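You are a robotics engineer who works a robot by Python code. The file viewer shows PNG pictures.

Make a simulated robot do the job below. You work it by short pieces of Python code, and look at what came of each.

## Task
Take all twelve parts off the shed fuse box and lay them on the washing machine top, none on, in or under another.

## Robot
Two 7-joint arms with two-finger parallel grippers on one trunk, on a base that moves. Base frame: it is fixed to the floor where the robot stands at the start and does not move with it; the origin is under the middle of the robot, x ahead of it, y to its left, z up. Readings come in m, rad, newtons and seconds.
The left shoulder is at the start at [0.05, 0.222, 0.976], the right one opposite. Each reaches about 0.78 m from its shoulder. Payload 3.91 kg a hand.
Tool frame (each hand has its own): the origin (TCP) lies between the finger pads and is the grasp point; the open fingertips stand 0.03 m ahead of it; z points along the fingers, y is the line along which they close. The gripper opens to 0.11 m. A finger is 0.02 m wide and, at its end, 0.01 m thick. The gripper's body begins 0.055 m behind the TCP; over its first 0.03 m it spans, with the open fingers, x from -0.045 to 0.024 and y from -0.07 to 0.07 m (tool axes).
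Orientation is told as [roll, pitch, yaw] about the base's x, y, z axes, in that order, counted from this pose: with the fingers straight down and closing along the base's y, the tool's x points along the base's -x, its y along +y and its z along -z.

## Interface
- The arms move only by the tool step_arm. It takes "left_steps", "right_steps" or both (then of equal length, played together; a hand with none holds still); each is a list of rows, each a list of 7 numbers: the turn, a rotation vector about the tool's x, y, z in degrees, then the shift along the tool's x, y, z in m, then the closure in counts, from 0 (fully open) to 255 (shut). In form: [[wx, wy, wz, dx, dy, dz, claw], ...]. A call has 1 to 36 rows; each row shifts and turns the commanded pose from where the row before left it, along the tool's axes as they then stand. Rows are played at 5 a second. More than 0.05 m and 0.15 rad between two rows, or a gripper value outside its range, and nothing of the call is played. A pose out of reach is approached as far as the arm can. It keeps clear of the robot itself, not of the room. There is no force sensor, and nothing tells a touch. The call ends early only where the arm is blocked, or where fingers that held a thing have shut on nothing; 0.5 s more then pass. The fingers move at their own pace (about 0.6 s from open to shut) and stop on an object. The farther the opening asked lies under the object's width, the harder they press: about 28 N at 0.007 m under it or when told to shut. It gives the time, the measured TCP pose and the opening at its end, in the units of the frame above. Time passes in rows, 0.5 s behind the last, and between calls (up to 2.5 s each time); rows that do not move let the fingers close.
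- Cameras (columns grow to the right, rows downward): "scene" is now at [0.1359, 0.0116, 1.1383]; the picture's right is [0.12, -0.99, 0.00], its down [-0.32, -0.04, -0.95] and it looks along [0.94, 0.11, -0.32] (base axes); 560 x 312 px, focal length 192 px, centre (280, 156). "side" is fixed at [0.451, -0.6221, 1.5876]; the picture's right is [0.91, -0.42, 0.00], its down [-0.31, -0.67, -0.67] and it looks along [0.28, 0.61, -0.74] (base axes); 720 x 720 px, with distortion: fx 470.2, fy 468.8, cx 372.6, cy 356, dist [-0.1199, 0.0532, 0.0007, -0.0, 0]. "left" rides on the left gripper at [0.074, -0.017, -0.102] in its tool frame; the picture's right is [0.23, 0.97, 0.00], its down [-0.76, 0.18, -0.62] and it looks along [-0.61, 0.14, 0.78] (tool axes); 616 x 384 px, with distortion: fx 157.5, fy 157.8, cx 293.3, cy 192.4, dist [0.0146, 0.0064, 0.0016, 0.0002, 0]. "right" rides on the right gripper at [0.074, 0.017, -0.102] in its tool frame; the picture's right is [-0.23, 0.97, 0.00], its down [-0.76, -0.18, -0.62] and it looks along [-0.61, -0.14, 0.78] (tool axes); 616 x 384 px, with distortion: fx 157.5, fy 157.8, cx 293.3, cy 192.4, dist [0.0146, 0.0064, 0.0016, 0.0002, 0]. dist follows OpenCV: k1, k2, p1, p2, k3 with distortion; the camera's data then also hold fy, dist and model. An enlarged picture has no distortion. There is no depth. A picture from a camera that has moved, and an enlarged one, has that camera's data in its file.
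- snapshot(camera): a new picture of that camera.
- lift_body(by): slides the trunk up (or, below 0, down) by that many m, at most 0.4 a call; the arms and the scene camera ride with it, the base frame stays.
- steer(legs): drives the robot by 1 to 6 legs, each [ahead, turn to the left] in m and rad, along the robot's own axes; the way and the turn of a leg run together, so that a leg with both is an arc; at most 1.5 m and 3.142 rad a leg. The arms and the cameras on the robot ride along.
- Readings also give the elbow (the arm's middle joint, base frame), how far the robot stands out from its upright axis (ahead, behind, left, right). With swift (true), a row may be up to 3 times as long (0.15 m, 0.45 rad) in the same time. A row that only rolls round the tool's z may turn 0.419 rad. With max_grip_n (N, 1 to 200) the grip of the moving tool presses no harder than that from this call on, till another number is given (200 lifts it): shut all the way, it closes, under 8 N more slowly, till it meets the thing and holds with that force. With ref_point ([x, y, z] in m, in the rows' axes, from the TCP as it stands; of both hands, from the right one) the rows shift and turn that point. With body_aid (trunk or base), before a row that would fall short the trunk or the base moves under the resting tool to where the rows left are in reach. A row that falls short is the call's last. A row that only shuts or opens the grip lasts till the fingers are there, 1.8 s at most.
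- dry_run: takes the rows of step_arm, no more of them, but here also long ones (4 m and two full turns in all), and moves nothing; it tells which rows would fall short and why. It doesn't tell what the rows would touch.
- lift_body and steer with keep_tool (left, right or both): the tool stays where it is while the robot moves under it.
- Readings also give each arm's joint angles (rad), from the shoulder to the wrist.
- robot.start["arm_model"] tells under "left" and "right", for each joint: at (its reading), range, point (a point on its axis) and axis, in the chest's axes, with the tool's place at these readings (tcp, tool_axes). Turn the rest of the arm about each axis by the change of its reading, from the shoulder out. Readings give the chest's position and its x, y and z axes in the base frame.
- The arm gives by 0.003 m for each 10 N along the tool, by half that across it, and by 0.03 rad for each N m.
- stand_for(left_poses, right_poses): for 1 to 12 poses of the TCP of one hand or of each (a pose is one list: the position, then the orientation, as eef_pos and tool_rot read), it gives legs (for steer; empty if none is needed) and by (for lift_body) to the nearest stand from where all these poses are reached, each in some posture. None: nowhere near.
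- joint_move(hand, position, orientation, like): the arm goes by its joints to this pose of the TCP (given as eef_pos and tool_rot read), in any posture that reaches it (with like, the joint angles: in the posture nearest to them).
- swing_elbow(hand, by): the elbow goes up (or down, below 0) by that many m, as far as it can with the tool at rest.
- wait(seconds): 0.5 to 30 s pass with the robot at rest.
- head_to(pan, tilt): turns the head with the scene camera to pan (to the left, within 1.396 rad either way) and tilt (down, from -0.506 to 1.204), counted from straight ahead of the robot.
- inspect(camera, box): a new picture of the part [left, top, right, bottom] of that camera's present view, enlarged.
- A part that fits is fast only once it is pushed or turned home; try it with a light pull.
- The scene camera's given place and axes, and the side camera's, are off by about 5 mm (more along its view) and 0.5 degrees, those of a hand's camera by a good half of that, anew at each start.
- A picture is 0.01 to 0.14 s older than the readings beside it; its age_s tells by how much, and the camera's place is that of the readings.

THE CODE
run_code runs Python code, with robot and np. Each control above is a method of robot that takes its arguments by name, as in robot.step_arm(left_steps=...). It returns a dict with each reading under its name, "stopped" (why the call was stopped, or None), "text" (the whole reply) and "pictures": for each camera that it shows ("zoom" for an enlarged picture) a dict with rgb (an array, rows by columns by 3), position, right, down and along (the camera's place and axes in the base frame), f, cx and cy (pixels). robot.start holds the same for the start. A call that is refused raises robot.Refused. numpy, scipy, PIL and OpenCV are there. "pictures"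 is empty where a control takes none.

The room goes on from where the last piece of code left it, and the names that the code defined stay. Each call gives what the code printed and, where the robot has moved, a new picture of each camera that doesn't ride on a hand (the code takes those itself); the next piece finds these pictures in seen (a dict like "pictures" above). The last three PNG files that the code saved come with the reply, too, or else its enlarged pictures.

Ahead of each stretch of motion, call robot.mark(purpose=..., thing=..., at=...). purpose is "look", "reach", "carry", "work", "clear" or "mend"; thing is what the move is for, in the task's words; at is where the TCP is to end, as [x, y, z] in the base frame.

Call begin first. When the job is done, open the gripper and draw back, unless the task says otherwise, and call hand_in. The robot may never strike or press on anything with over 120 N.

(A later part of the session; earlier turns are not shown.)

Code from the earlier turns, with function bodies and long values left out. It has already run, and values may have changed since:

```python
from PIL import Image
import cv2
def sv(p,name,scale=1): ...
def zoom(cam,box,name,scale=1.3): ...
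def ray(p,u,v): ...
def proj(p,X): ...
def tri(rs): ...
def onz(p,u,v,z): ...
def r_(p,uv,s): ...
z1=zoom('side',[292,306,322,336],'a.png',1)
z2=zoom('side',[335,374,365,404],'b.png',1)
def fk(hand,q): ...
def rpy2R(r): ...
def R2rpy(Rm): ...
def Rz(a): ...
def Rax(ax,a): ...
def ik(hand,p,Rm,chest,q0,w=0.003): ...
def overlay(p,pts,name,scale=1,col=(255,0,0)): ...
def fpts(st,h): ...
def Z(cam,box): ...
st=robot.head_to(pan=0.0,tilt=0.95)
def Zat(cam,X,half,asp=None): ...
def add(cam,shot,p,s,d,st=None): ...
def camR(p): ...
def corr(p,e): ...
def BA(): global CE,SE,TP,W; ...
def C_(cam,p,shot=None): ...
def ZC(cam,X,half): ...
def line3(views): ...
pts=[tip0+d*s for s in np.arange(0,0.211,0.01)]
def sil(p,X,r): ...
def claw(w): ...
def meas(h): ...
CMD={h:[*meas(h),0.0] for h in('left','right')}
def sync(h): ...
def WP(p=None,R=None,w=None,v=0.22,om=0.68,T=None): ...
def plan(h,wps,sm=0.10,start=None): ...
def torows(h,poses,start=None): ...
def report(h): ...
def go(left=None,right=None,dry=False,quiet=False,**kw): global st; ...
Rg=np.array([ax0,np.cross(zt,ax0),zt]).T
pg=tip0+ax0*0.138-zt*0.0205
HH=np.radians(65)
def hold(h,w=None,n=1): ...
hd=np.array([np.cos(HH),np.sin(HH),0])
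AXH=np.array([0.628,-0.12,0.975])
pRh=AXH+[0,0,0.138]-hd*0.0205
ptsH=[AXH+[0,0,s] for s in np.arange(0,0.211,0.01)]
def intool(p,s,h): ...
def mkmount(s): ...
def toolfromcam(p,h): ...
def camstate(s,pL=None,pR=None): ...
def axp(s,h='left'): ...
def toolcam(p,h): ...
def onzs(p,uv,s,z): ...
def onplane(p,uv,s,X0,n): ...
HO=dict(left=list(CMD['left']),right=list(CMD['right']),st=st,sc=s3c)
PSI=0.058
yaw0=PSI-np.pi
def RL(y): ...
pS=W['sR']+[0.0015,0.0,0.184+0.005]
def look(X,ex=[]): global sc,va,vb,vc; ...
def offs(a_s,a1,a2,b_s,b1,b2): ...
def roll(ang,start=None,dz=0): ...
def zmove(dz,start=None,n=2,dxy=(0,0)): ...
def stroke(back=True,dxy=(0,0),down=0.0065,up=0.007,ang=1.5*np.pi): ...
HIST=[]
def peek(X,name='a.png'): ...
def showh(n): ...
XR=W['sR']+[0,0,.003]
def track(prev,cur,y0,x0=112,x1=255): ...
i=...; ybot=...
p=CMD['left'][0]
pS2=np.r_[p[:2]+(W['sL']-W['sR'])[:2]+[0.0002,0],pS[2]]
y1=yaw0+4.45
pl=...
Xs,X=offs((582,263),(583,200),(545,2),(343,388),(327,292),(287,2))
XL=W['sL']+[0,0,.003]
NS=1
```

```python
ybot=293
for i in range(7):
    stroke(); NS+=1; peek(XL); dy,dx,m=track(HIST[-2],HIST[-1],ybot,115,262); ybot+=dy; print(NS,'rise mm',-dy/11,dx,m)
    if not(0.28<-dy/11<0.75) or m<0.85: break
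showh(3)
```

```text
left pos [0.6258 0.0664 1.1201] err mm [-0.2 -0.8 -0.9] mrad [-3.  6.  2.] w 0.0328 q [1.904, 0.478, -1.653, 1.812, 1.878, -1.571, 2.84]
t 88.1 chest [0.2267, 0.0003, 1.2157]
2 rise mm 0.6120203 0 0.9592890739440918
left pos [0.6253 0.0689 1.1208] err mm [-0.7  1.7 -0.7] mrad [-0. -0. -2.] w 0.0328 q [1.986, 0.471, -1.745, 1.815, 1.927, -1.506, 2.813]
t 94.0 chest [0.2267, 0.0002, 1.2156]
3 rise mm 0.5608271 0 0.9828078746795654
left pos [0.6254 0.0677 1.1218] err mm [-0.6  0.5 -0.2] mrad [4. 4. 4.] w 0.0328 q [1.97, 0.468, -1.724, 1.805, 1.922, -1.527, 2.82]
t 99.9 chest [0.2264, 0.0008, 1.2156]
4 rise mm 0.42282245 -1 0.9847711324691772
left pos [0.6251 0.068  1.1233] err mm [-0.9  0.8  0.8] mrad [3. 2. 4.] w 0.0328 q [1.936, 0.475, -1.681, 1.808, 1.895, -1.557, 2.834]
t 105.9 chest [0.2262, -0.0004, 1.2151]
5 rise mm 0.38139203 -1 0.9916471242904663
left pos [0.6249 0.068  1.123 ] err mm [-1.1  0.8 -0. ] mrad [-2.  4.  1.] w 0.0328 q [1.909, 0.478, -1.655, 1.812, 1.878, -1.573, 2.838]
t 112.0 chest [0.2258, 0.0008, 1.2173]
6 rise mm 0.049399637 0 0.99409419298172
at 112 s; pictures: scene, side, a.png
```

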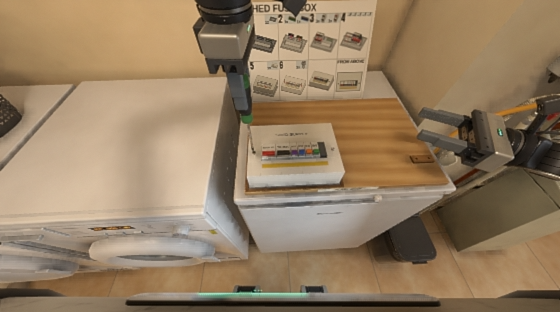

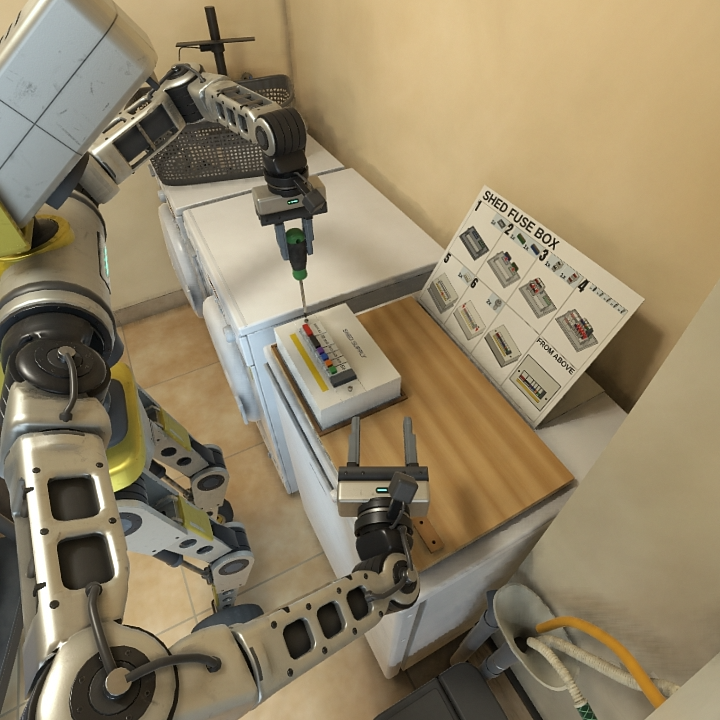

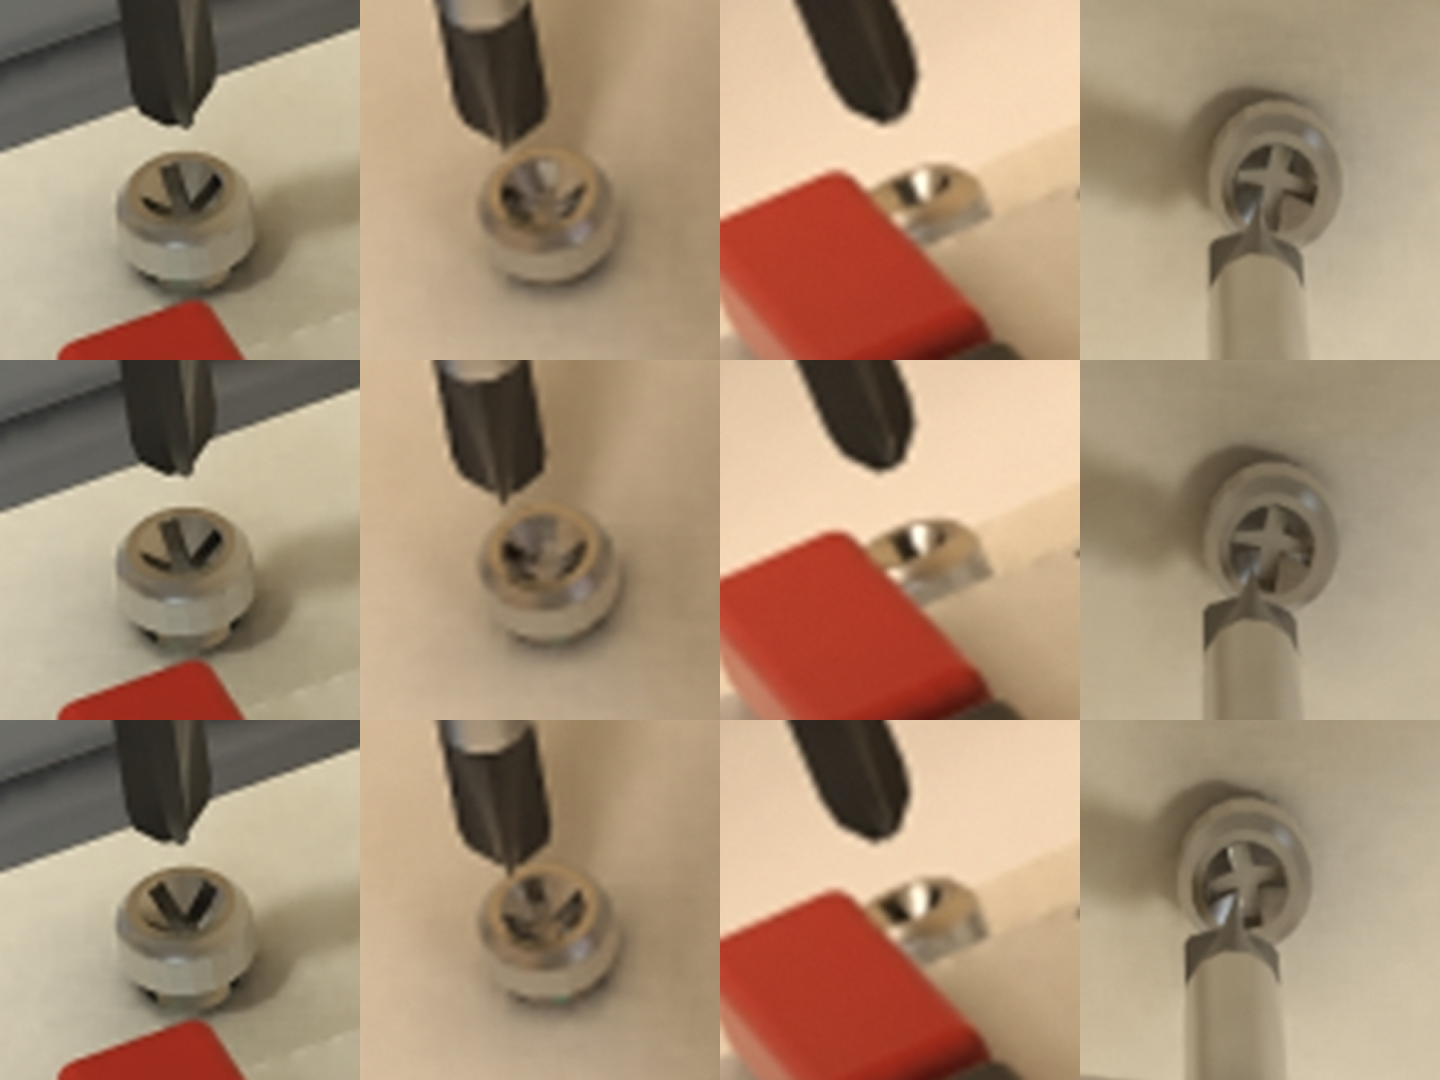

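```python
for i in range(4):
    stroke(down=0.0092 if i==0 else 0.0075,up=0.008,dxy=(0,-0.0003) if i==0 else (0,0)); NS+=1; peek(XL); dy,dx,m=track(HIST[-2],HIST[-1],ybot,115,262); ybot+=dy; print(NS,'rise mm',-dy/11,dx,m)
    if not(0.28<-dy/11<0.75) or m<0.85: break
showh(min(4,i+2))
```

```text
left pos [0.6251 0.0663 1.1216] err mm [-0.9 -0.6 -0.2] mrad [-6.  3. -0.] w 0.0328 q [1.984, 0.469, -1.742, 1.81, 1.93, -1.504, 2.815]
t 117.8 chest [0.2258, 0.0008, 1.2163]
7 rise mm 0.52357346 0 0.9844318628311157
left pos [0.6249 0.0664 1.1235] err mm [-1.1 -0.5  1.2] mrad [-5.  6. -5.] w 0.0328 q [1.962, 0.473, -1.712, 1.812, 1.916, -1.527, 2.819]
t 123.7 chest [0.2262, -0.0005, 1.2162]
8 rise mm 0.5015245 0 0.9896299839019775
left pos [0.6251 0.0662 1.1232] err mm [-0.9 -0.7  0.4] mrad [-5.  5.  2.] w 0.0325 q [1.916, 0.476, -1.662, 1.806, 1.885, -1.567, 2.834]
t 129.8 chest [0.2262, -0.0002, 1.2159]
9 rise mm -0.22324163 0 0.9877516627311707
at 130 s; pictures: scene, side, a.png
```

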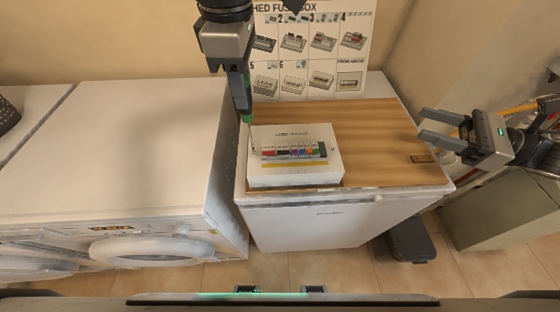

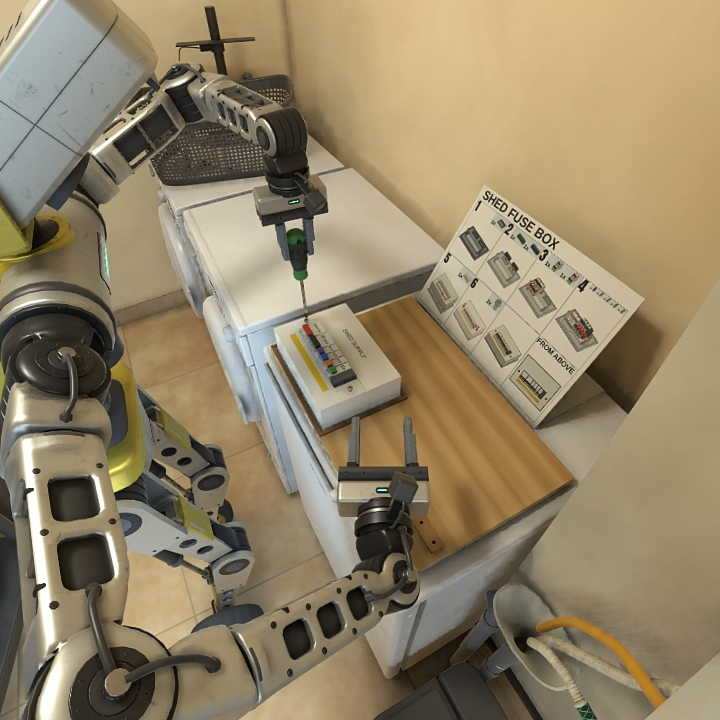

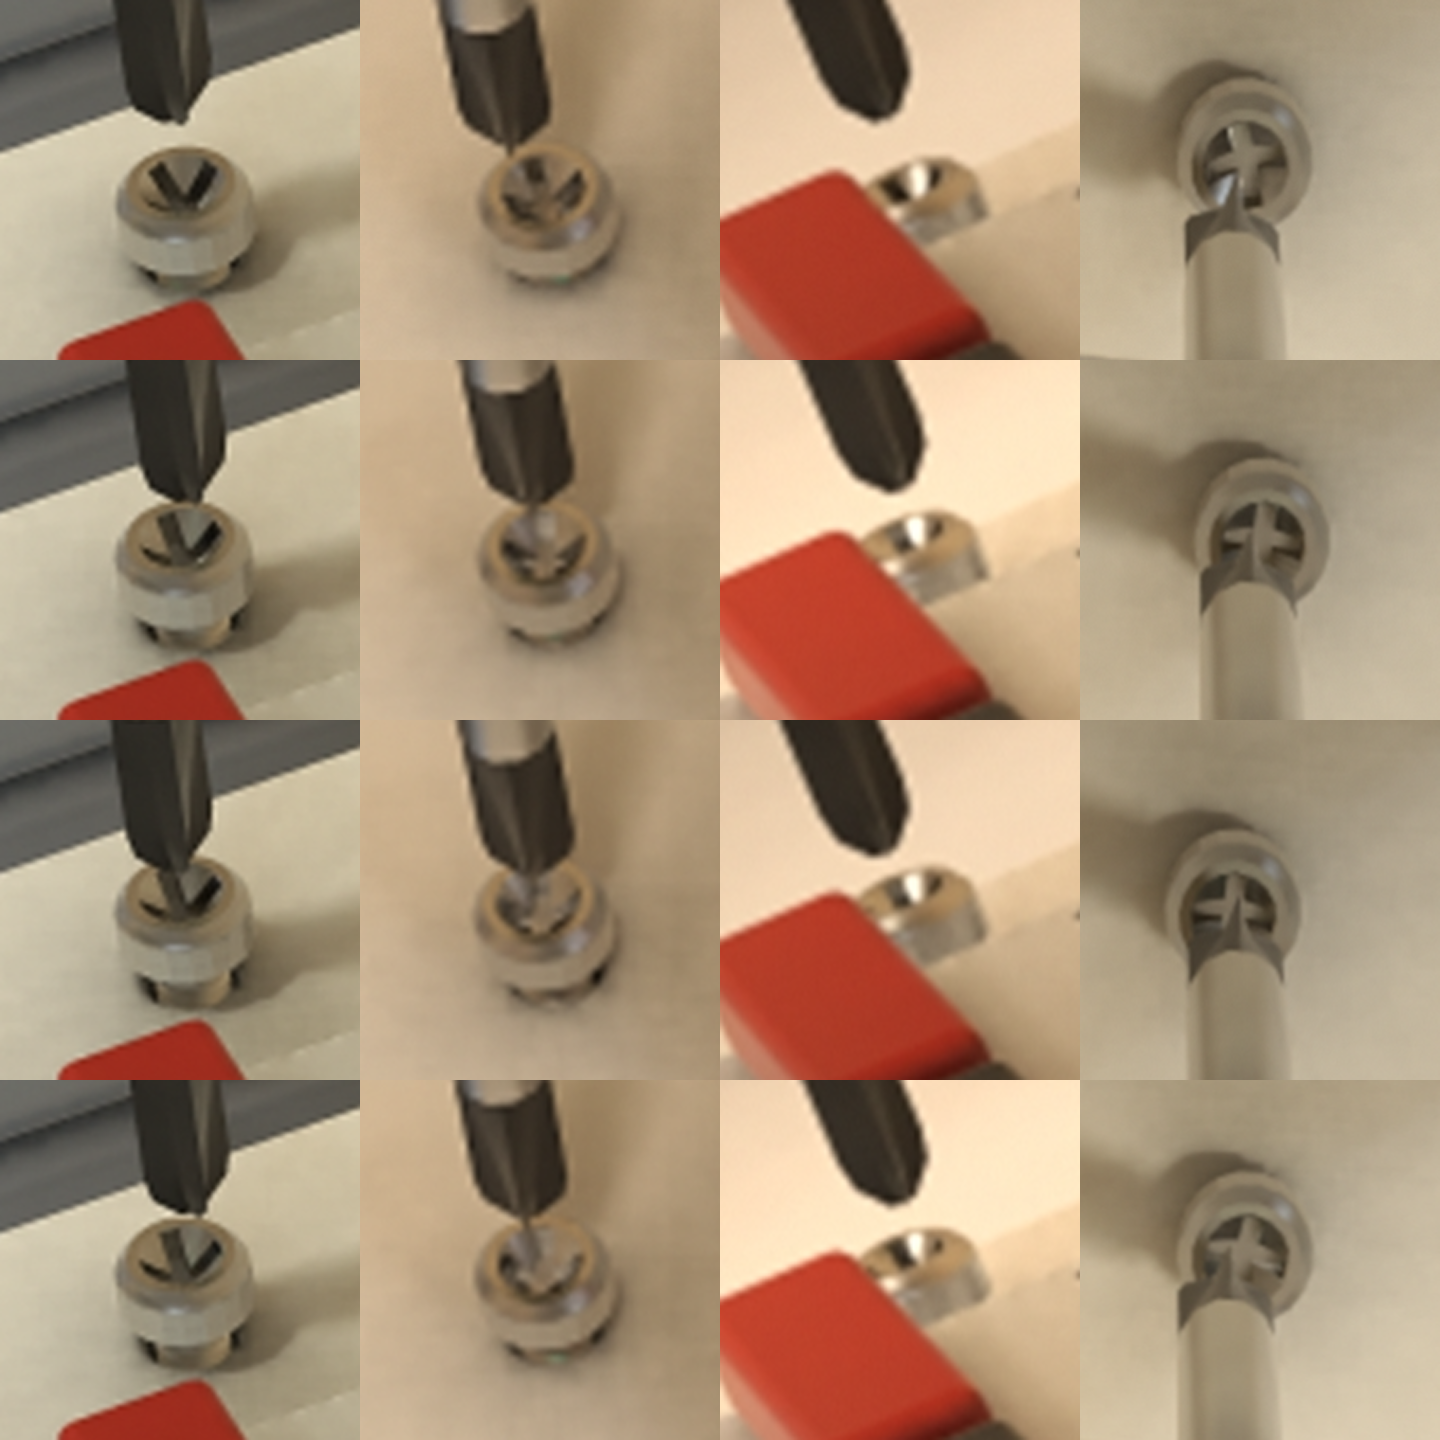

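```python
def ortho(p,X,r=0.009,n=450):
    # view of the vertical plane through X, facing the camera
    h=X-p['position']; h[2]=0; h/=np.linalg.norm(h); e=np.cross(h,[0,0,1.])
    g=np.linspace(-r,r,n); U,V=np.meshgrid(g,-g*1.3); P=X+U[...,None]*e+V[...,None]*np.array([0,0,1.])
    uv=proj(p,P.reshape(-1,3)).reshape(n,n,2).astype(np.float32)
    return cv2.remap(p['rgb'],uv[...,0],uv[...,1],cv2.INTER_CUBIC)
z1n=Z('side',[292,306,322,336]); z2n=Z('side',[335,374,365,404])
rows=[]
for a_,b_,X in((z1,z1n,W['sL']),(z2,z2n,W['sR'])):
    A_=ortho(C_('side',a_),X); B_=ortho(C_('side',b_),X); rows.append(np.hstack([A_,B_]))
    g=lambda im:cv2.GaussianBlur(cv2.cvtColor(im,cv2.COLOR_RGB2GRAY).astype(np.float32),(0,0),1.5)
    for (y0,y1_,x0,x1) in((140,290,105,160),(140,290,290,335),(275,315,150,300)):
        r=cv2.matchTemplate(g(B_)[:,x0-5:x1+5],g(A_)[y0:y1_,x0:x1],cv2.TM_CCOEFF_NORMED); _,m,_,(u,v)=cv2.minMaxLoc(r); print(round((y0-v)*23.4/450,2),u-5,round(m,2),end=' | ')
    print()
Image.fromarray(np.vstack(rows)).save('a.png')
```

```text
3.22 3 0.99 | 3.28 3 0.99 | 3.22 0 0.82 | 
3.95 -1 0.92 | 3.64 4 0.95 | 3.8 -2 0.88 |
at 130 s; pictures: a.png
```

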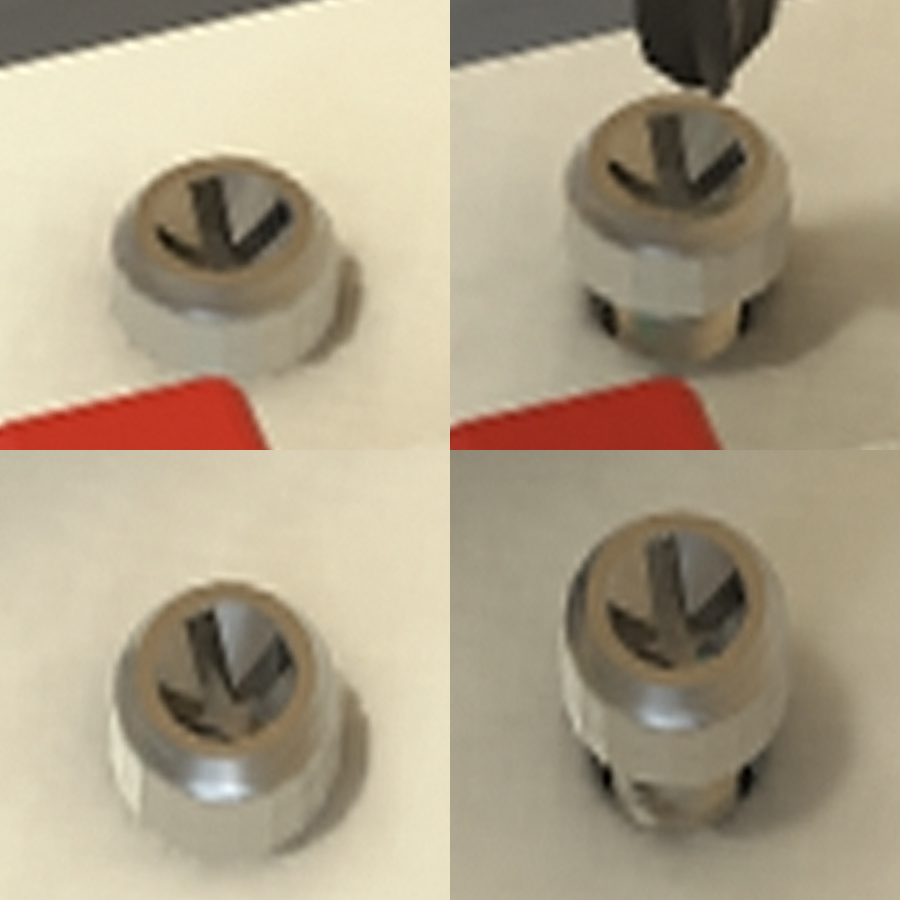

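```python
pl=zmove(0.0015,n=1); pl+=roll(-1.5*np.pi,pl[-1]); pl+=zmove(-0.0095,pl[-1],n=3,dxy=(-.0002,0))
go(left=pl); peek(XL); print(track(HIST[-2],HIST[-1],ybot,115,262))
pl=roll(1.5*np.pi); pl+=zmove(0.009,pl[-1])
go(left=pl); peek(XL); NS+=1; dy,dx,m=track(HIST[-3],HIST[-1],ybot,115,262); ybot+=dy; print(NS,'rise mm',-dy/11,dx,m)
showh(3)
```

```text
left pos [0.6248 0.067  1.1167] err mm [-1.   0.1  1.9] mrad [-0.  1. -3.] w 0.0325 q [1.7, 0.471, -1.424, 1.815, 1.731, -1.742, -1.833]
t 133.2 chest [0.226, -0.0002, 1.2161]
(np.float32(2.8109741), -5, 0.987057089805603)
left pos [0.6239 0.0658 1.1234] err mm [-1.9 -1.1 -0.4] mrad [ 3.  6. -0.] w 0.0325 q [2.0, 0.461, -1.759, 1.803, 1.946, -1.501, 2.806]
t 136.3 chest [0.2277, -0.0002, 1.2169]
10 rise mm -0.05049411 0 0.9911224246025085
at 136 s; pictures: scene, side, a.png
```

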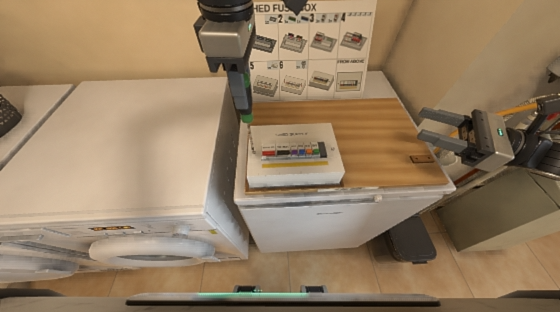

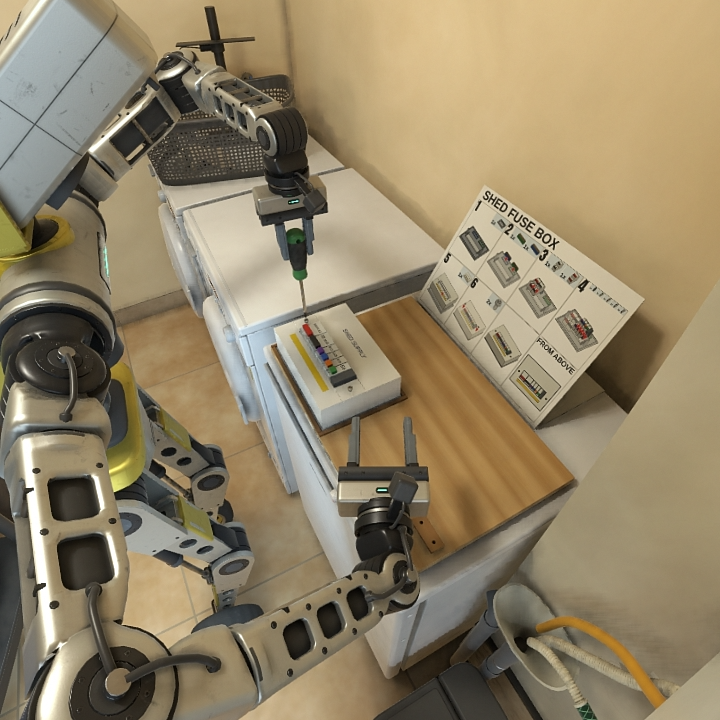

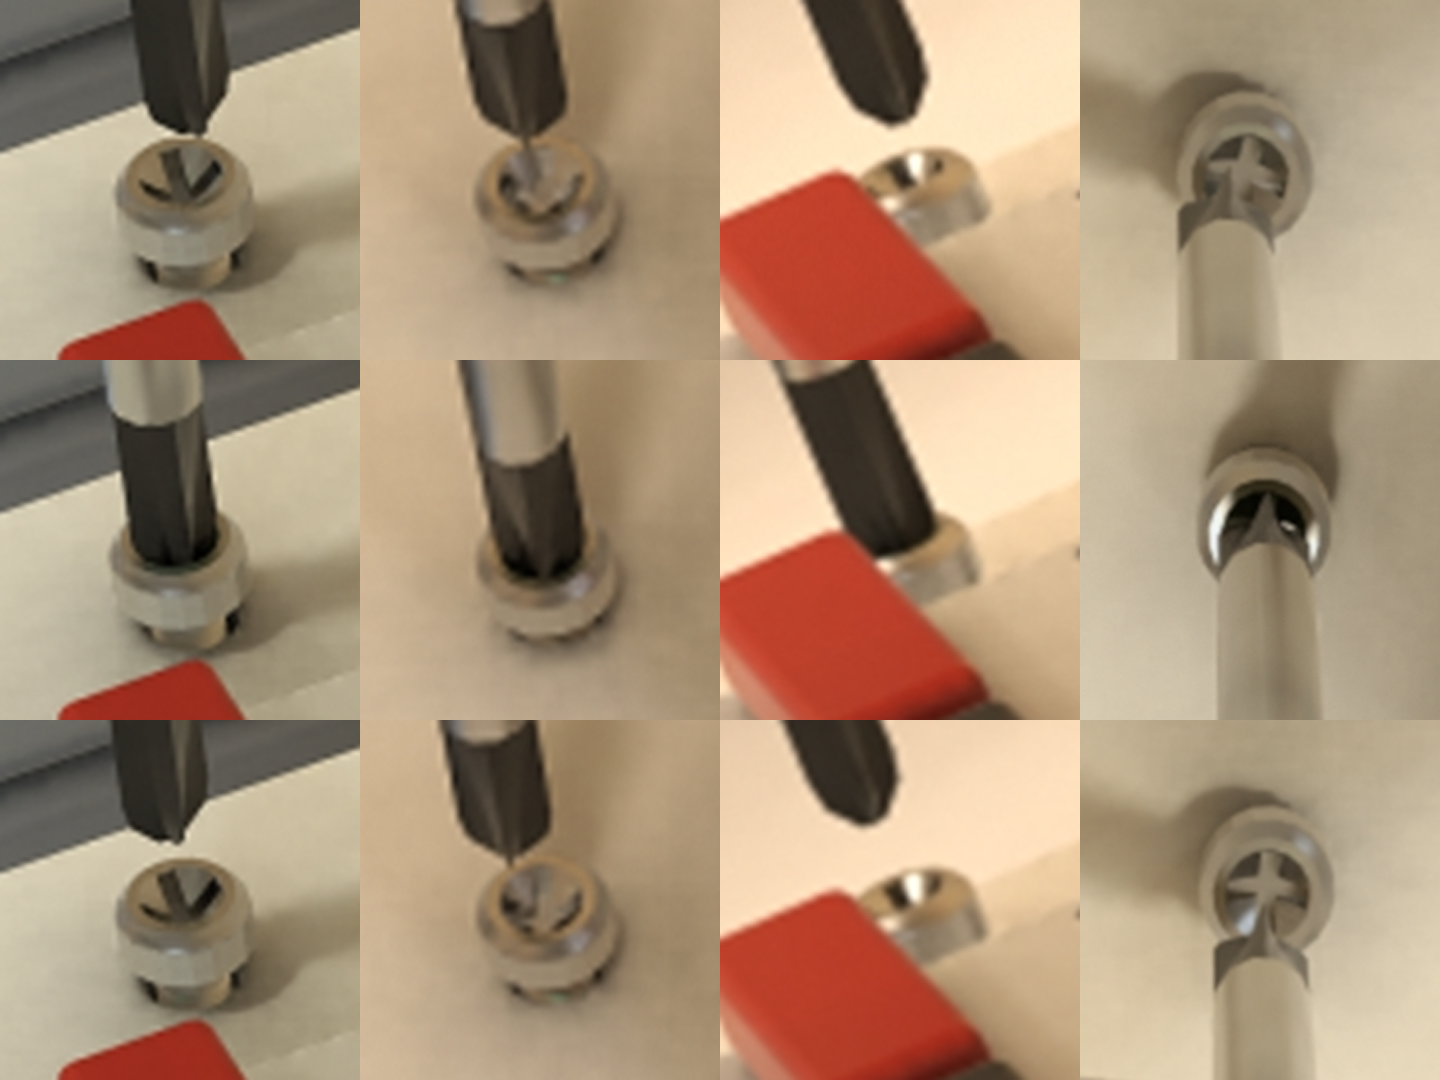

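```python
pH,RH,_=HO['left']; p=CMD['left'][0]; y1=yaw0+4.6
print(R2rpy(CMD['left'][1]),y1)
robot.mark(purpose='carry',thing='screwdriver',at=pH.tolist())
yH=HH-np.pi
pl=plan('left',[WP(p+[0,0,0.012],v=0.06),WP(p+[0,-0.01,0.036],RL(y1-0.4),v=0.1,om=1.7),WP((p+pH)/2+[0,0,0.02],RL((y1+yH)/2-0.2),om=1.7),WP(pH,RH,om=1.7)])
pr=plan('right',[WP(T=1.5),WP(pRh-hd*0.07,T=1.2),WP(pRh-hd*0.03,v=0.1),WP(pRh,w=0.05,v=0.07)])
go(left=pl,right=pr,swift=True)
s3c=camstate(st)
ra=Zat('scene',AXH+[0,0,.14],90); rb=Zat('side',AXH+[0,0,.17],60); rc=Zat('left',AXH+[0,0,.1],90)
for nm,cam,p,s in(('a','scene',ra,1.5),('b','side',rb,1),('c','left',rc,1.5)): overlay(C_(cam,p,1 if cam=='scene' else None),ptsH,nm+'.png',s)
```

```text
[-0.0049 -0.0023  1.5164] 1.5164073464102064
left pos [ 0.6276 -0.1214  1.1592] err mm [-1.3  0.6  0.2] mrad [-5.  2.  2.] w 0.0325 q [1.819, -0.178, -1.415, 1.178, 1.747, -1.777, -0.614]
right pos [ 0.6195 -0.1385  1.1119] err mm [ 0.2  0.1 -1.1] mrad [-0. -0. -0.] w 0.0506 q [1.166, 1.386, -1.541, 2.22, 0.44, 0.361, -2.328]
t 140.6 chest [0.227, -0.0003, 1.2162]
at 141 s; pictures: scene, side, a.png, b.png, c.png
```

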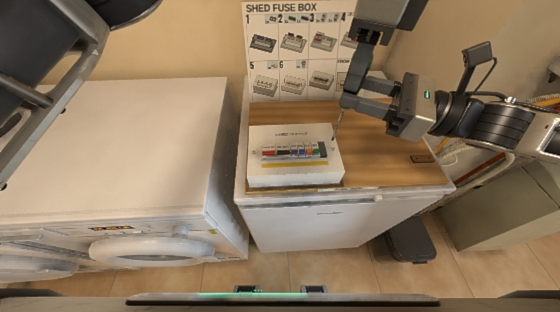

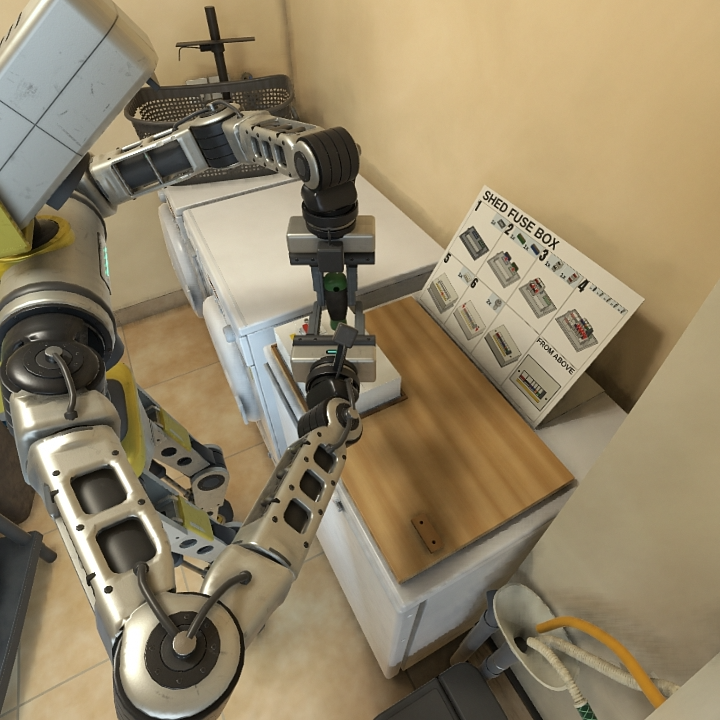

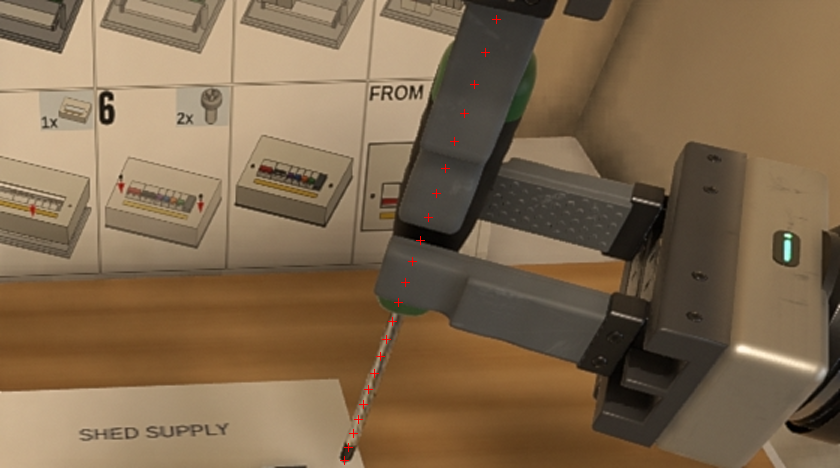

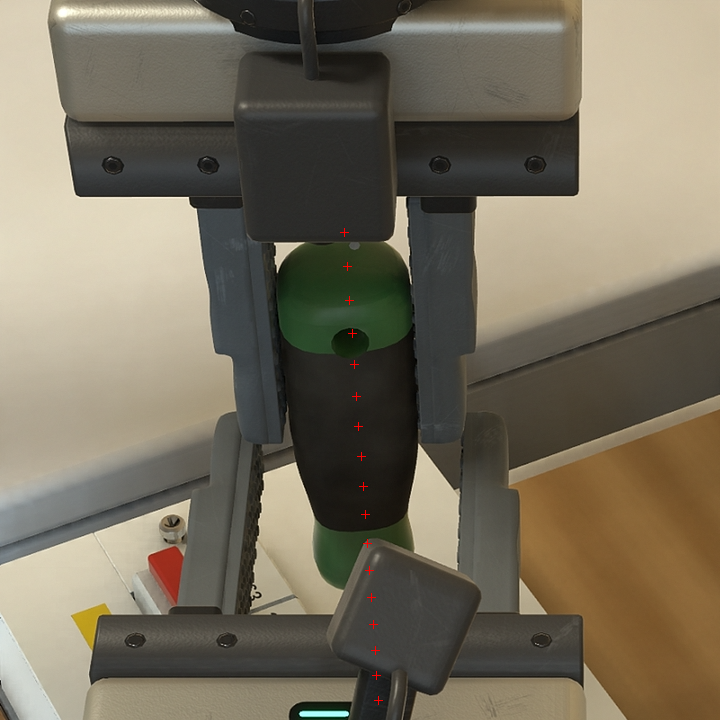

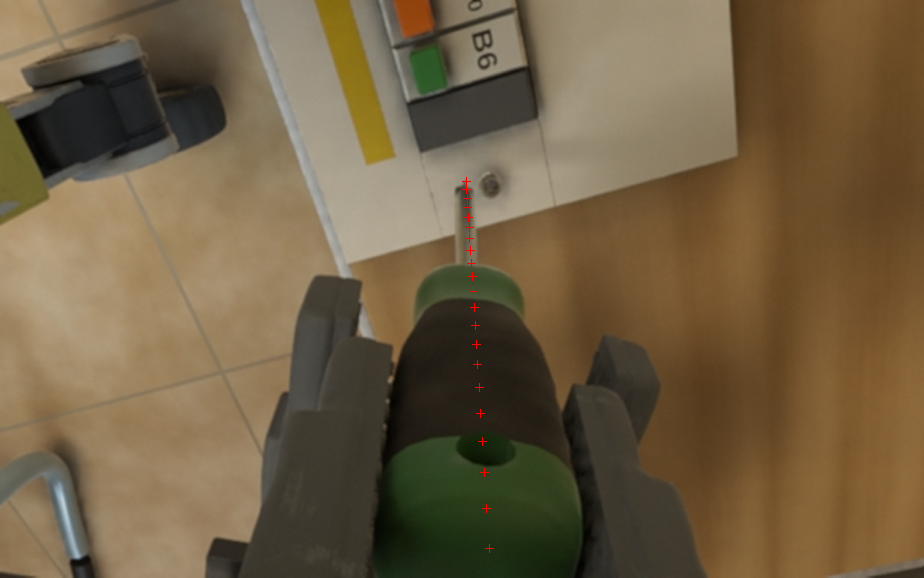

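```python
go(right=hold('right',0)); assert st['right_width']>0.027
go(left=hold('left',0.055),quiet=True)
robot.mark(purpose='carry',thing='screwdriver',at=pg.tolist())
RX=RL(PSI-np.pi/2); BIAS=np.array([0.0012,0.0003,0.0003])
pG=np.r_[W['sR'][:2],0.9283+0.03+0.0018]+BIAS
pr=plan('right',[WP(pRh-hd*0.04+[0,0,-0.005],v=0.1),WP(pg+[0,0,0.08],Rg),WP(pg+[0,0,0.012],v=0.12),WP(pg+[0,0,0.0005],v=0.03)])
pl=plan('left',[WP(T=2.0),WP([pG[0],pG[1]+0.06,1.12],RX,0.026,T=1.8)])
go(left=pl,right=pr)
b=ZC('scene',pg+[0,-.03,0],70); overlay(b,pts,'a.png',2)
```

```text
right pos [ 0.6185 -0.139   1.1132] err mm [-0.8 -0.4  0.2] mrad [3. 2. 2.] w 0.0308 q [1.164, 1.386, -1.539, 2.222, 0.44, 0.361, -2.33]
t 141.6 chest [0.227, -0.0004, 1.2162]
left pos [ 0.6364 -0.0713  1.1203] err mm [-0.1  1.2  0.3] mrad [-4.  3.  2.] w 0.0264 q [1.763, 0.016, -1.491, 1.401, 1.744, -1.682, -0.108]
right pos [ 0.5962 -0.2645  0.901 ] err mm [-0.1  1.1 -0.8] mrad [ 5. -1. -2.] w 0.0309 q [1.367, 1.129, -1.773, 2.007, -1.784, 1.218, -0.7]
t 147.1 chest [0.2269, -0.0003, 1.2163]
at 147 s; pictures: scene, side, a.png
```

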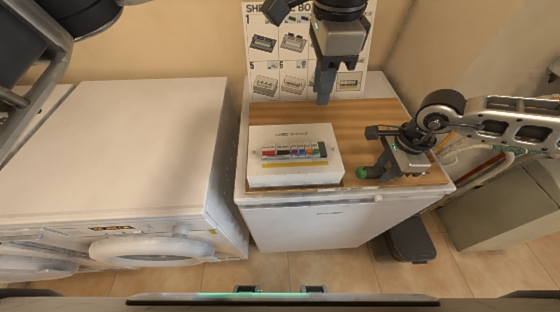

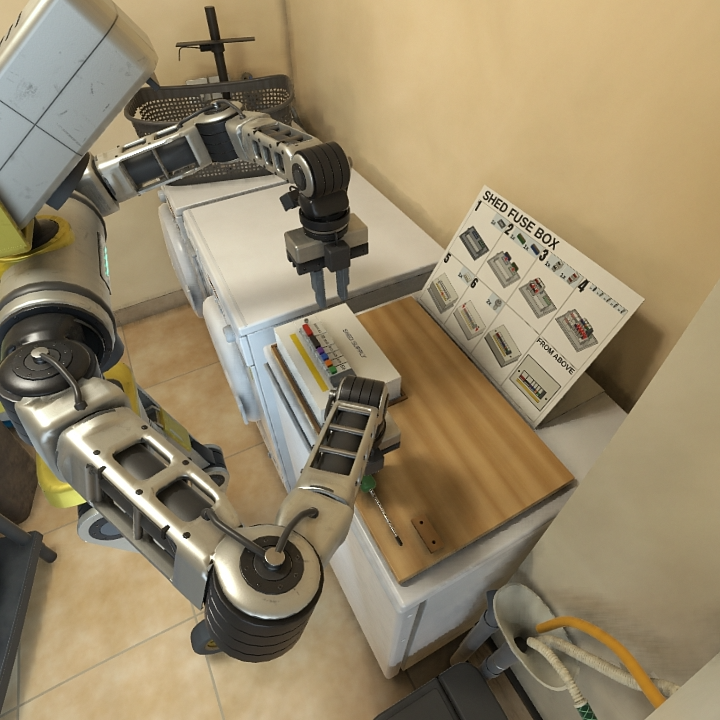

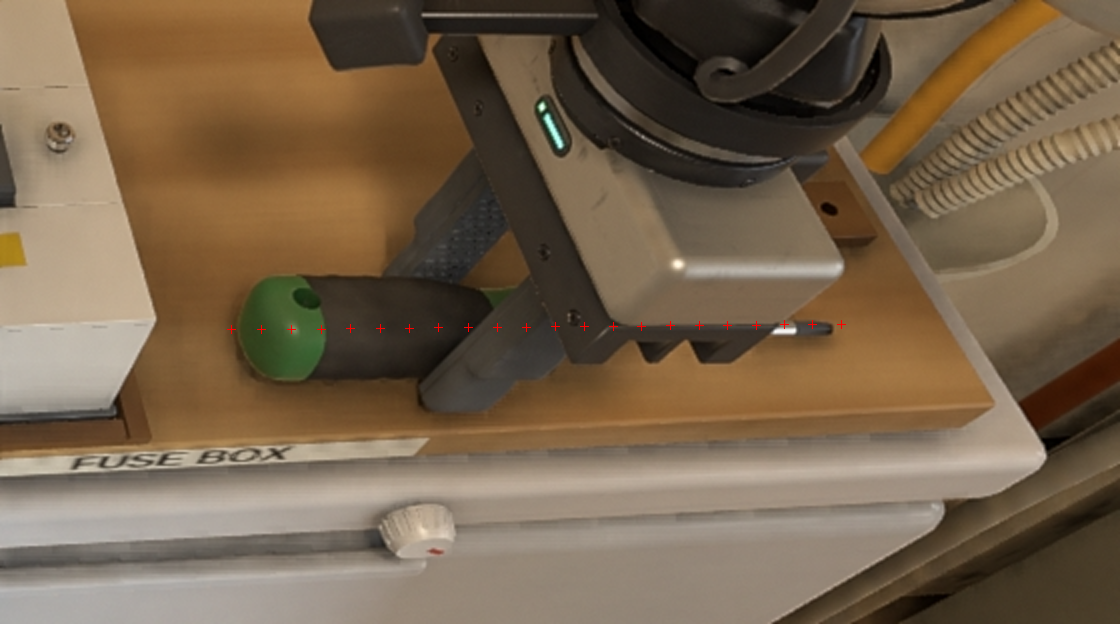

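```python
pW=np.array([0.65,-0.325,0.96])
robot.mark(purpose='clear',thing='screwdriver',at=pW.tolist())
go(right=hold('right',0.055),quiet=True)
robot.mark(purpose='reach',thing='right cover screw',at=pG.tolist())
pr=plan('right',[WP(pg+[0,-0.005,0.05],v=0.12),WP(pW,w=0.10,v=0.15)])
pl=plan('left',[WP(T=0.5),WP(pG+[0,0,0.035],v=0.16),WP(pG+[0,0,0.01],v=0.08),WP(pG,w=0.02,v=0.03)])
go(left=pl,right=pr)
def views(X,hs=(30,25,45),h='left',ex=[],sc_=(1.3,0.7,1.2)):
    global sc,va,vb,vc
    sc=camstate(st); va=C_('scene',Zat('scene',X,hs[0]),1); vb=C_('side',Zat('side',X,hs[1])); vc=C_(h,Zat(h,X,hs[2]))
    for nm,p,s in zip('abc',(va,vb,vc),sc_): overlay(p,fpts(sc,h)+list(ex),nm+'.png',s)
views(W['sR']+[0,0,.004])
```

```text
left pos [ 0.6361 -0.1338  0.9615] err mm [-0.4 -1.3  1.1] mrad [-0.  5.  1.] w 0.0203 q [1.489, -0.204, -1.695, 1.173, 1.538, -1.443, -0.126]
right pos [ 0.6501 -0.3241  0.9599] err mm [ 0.1  0.9 -0.1] mrad [ 5.  1. -1.] w 0.1005 q [1.47, 1.168, -1.663, 1.794, -1.6, 1.367, -0.988]
t 150.5 chest [0.2262, -0.0002, 1.2158]
at 151 s; pictures: scene, side, a.png, b.png, c.png
```

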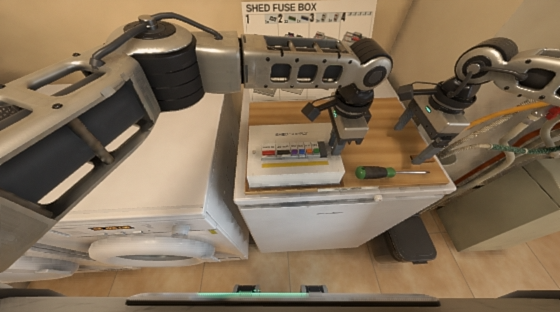

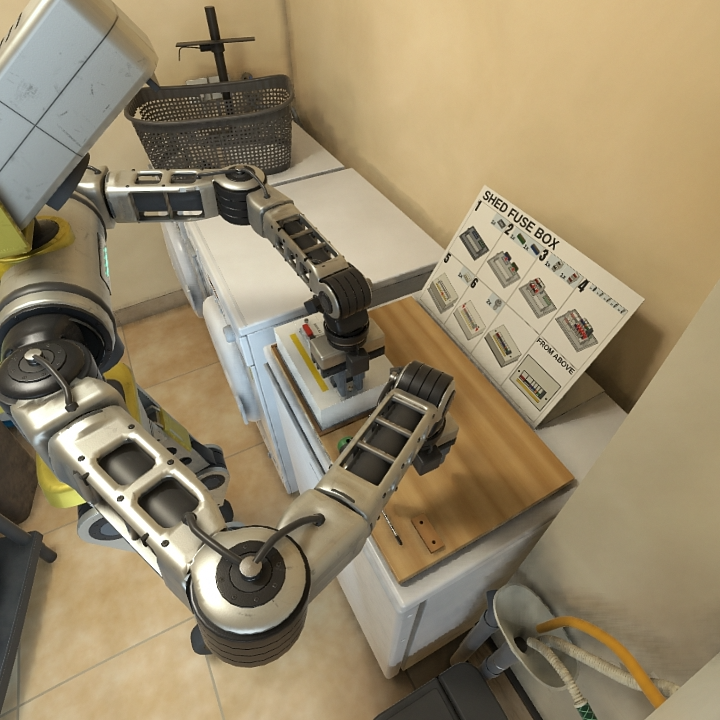

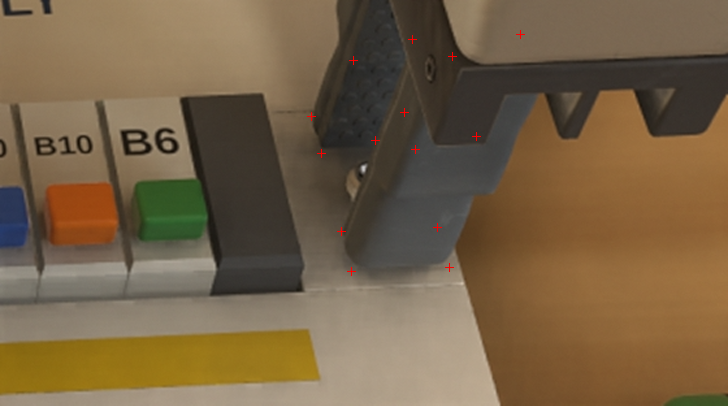

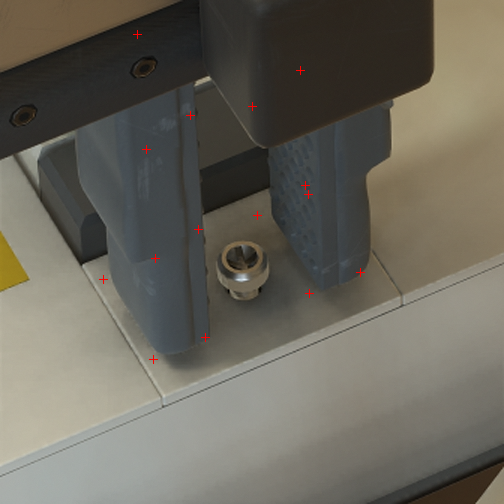

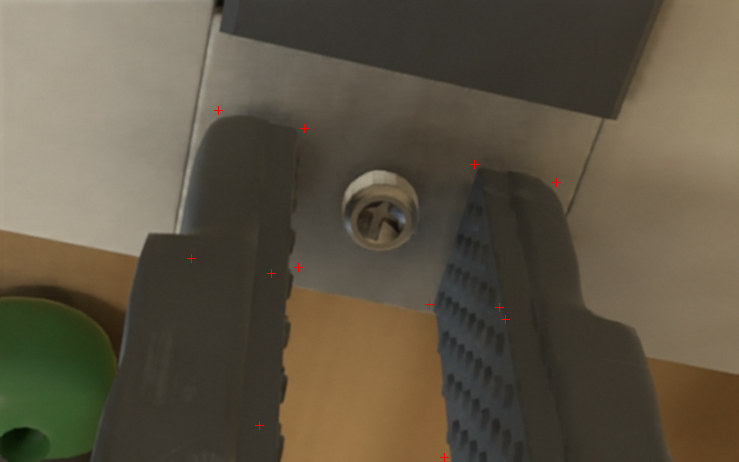

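```python
p,Rm,c=CMD['left']
go(left=[(p+[0,0.0003,-0.001],Rm,c),(p+[0,0.0003,-0.001],Rm,255.)],max_grip_n=15)
robot.mark(purpose='carry',thing='right cover screw',at=[0.565,0.555,0.887])
go(left=plan('left',[WP(p+[0,0,0.005],v=0.015),WP(p+[0,0,0.012],v=0.04)]))
views(W['sR']+[0,0,.004])
```

```text
left pos [ 0.6357 -0.1325  0.9601] err mm [-0.8 -0.3  0.7] mrad [-1.  5.  1.] w 0.0084 q [1.487, -0.199, -1.696, 1.178, 1.536, -1.442, -0.126]
t 151.4 chest [0.2263, -0.0002, 1.2158]
left pos [ 0.6348 -0.1332  0.9723] err mm [-1.7 -0.7 -0.1] mrad [-1.  4.  1.] w 0.0079 q [1.506, -0.195, -1.676, 1.192, 1.546, -1.463, -0.119]
t 152.7 chest [0.2261, -0.0002, 1.2159]
at 153 s; pictures: scene, side, a.png, b.png, c.png
```

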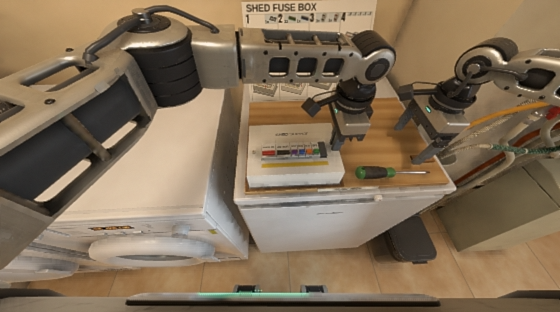

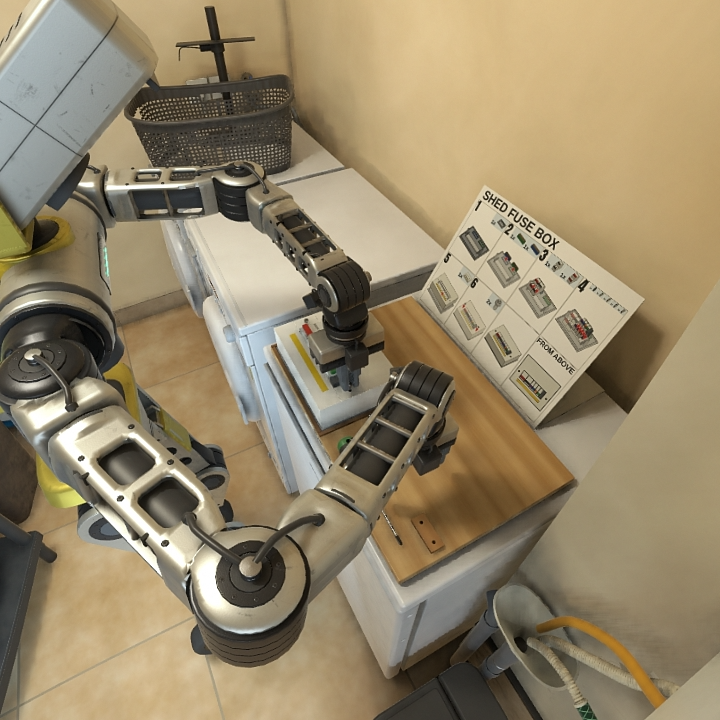

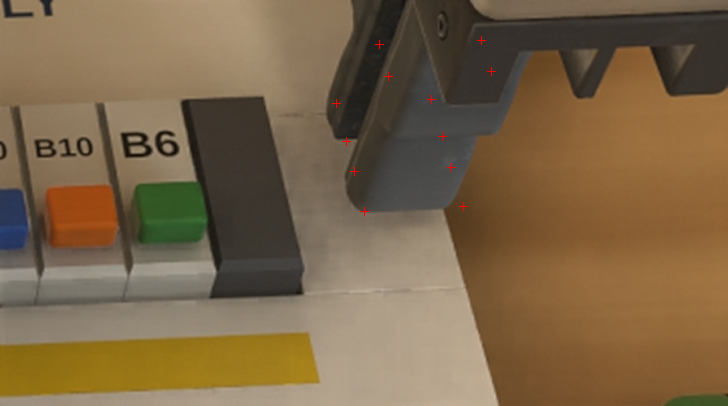

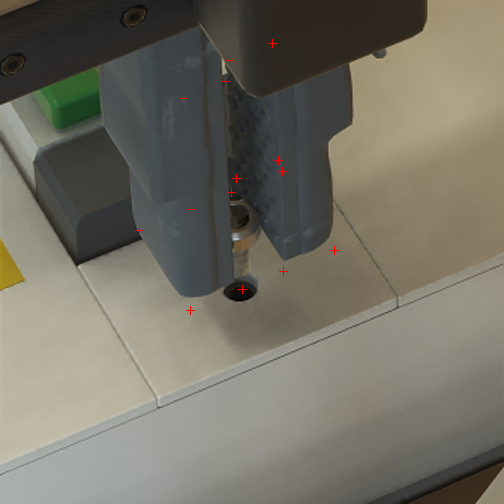

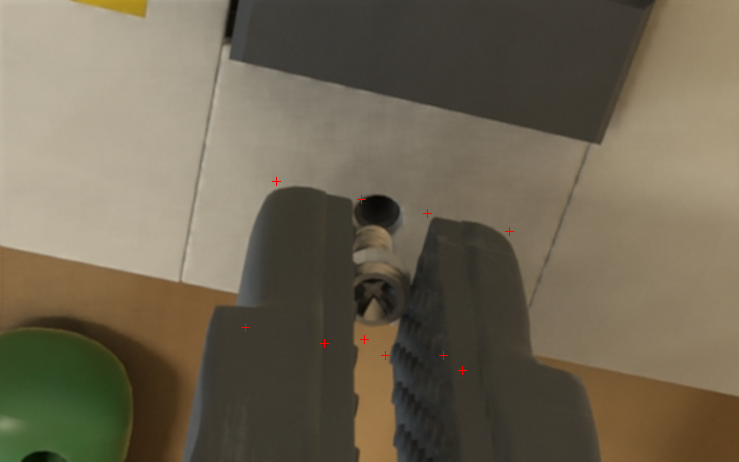

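```python
for k,(s1,s2) in dict(hole=((240,290),(378,213)),end=((241,268),(372,240)),top=((238,213),(375,296))).items():
    X,e=tri([r_(vb,s1,.7),r_(vc,s2,1.2)]); print(k,X,e,rpy2R(sc['left_tool_rot']).T@(X-sc['left_eef_pos']))
wa=Zat('scene',W['WFR']+[0.01,0.03,0],30); wb=Zat('side',W['WFR']+[0.01,0.03,0],35)
overlay(C_('scene',wa,1),[W['WFR']],'a.png',2); overlay(C_('side',wb),[W['WFR']],'b.png',1.3)
```

```text
hole [ 0.6341 -0.1342  0.9291] [0.0, 0.0] [0.0011 0.0006 0.0457]
end [ 0.6338 -0.1348  0.9358] [0.5, 0.5] [0.0005 0.0003 0.0389]
top [ 0.6339 -0.1344  0.9504] [0.6, 0.6] [0.001  0.0004 0.0243]
at 153 s; pictures: a.png, b.png
```

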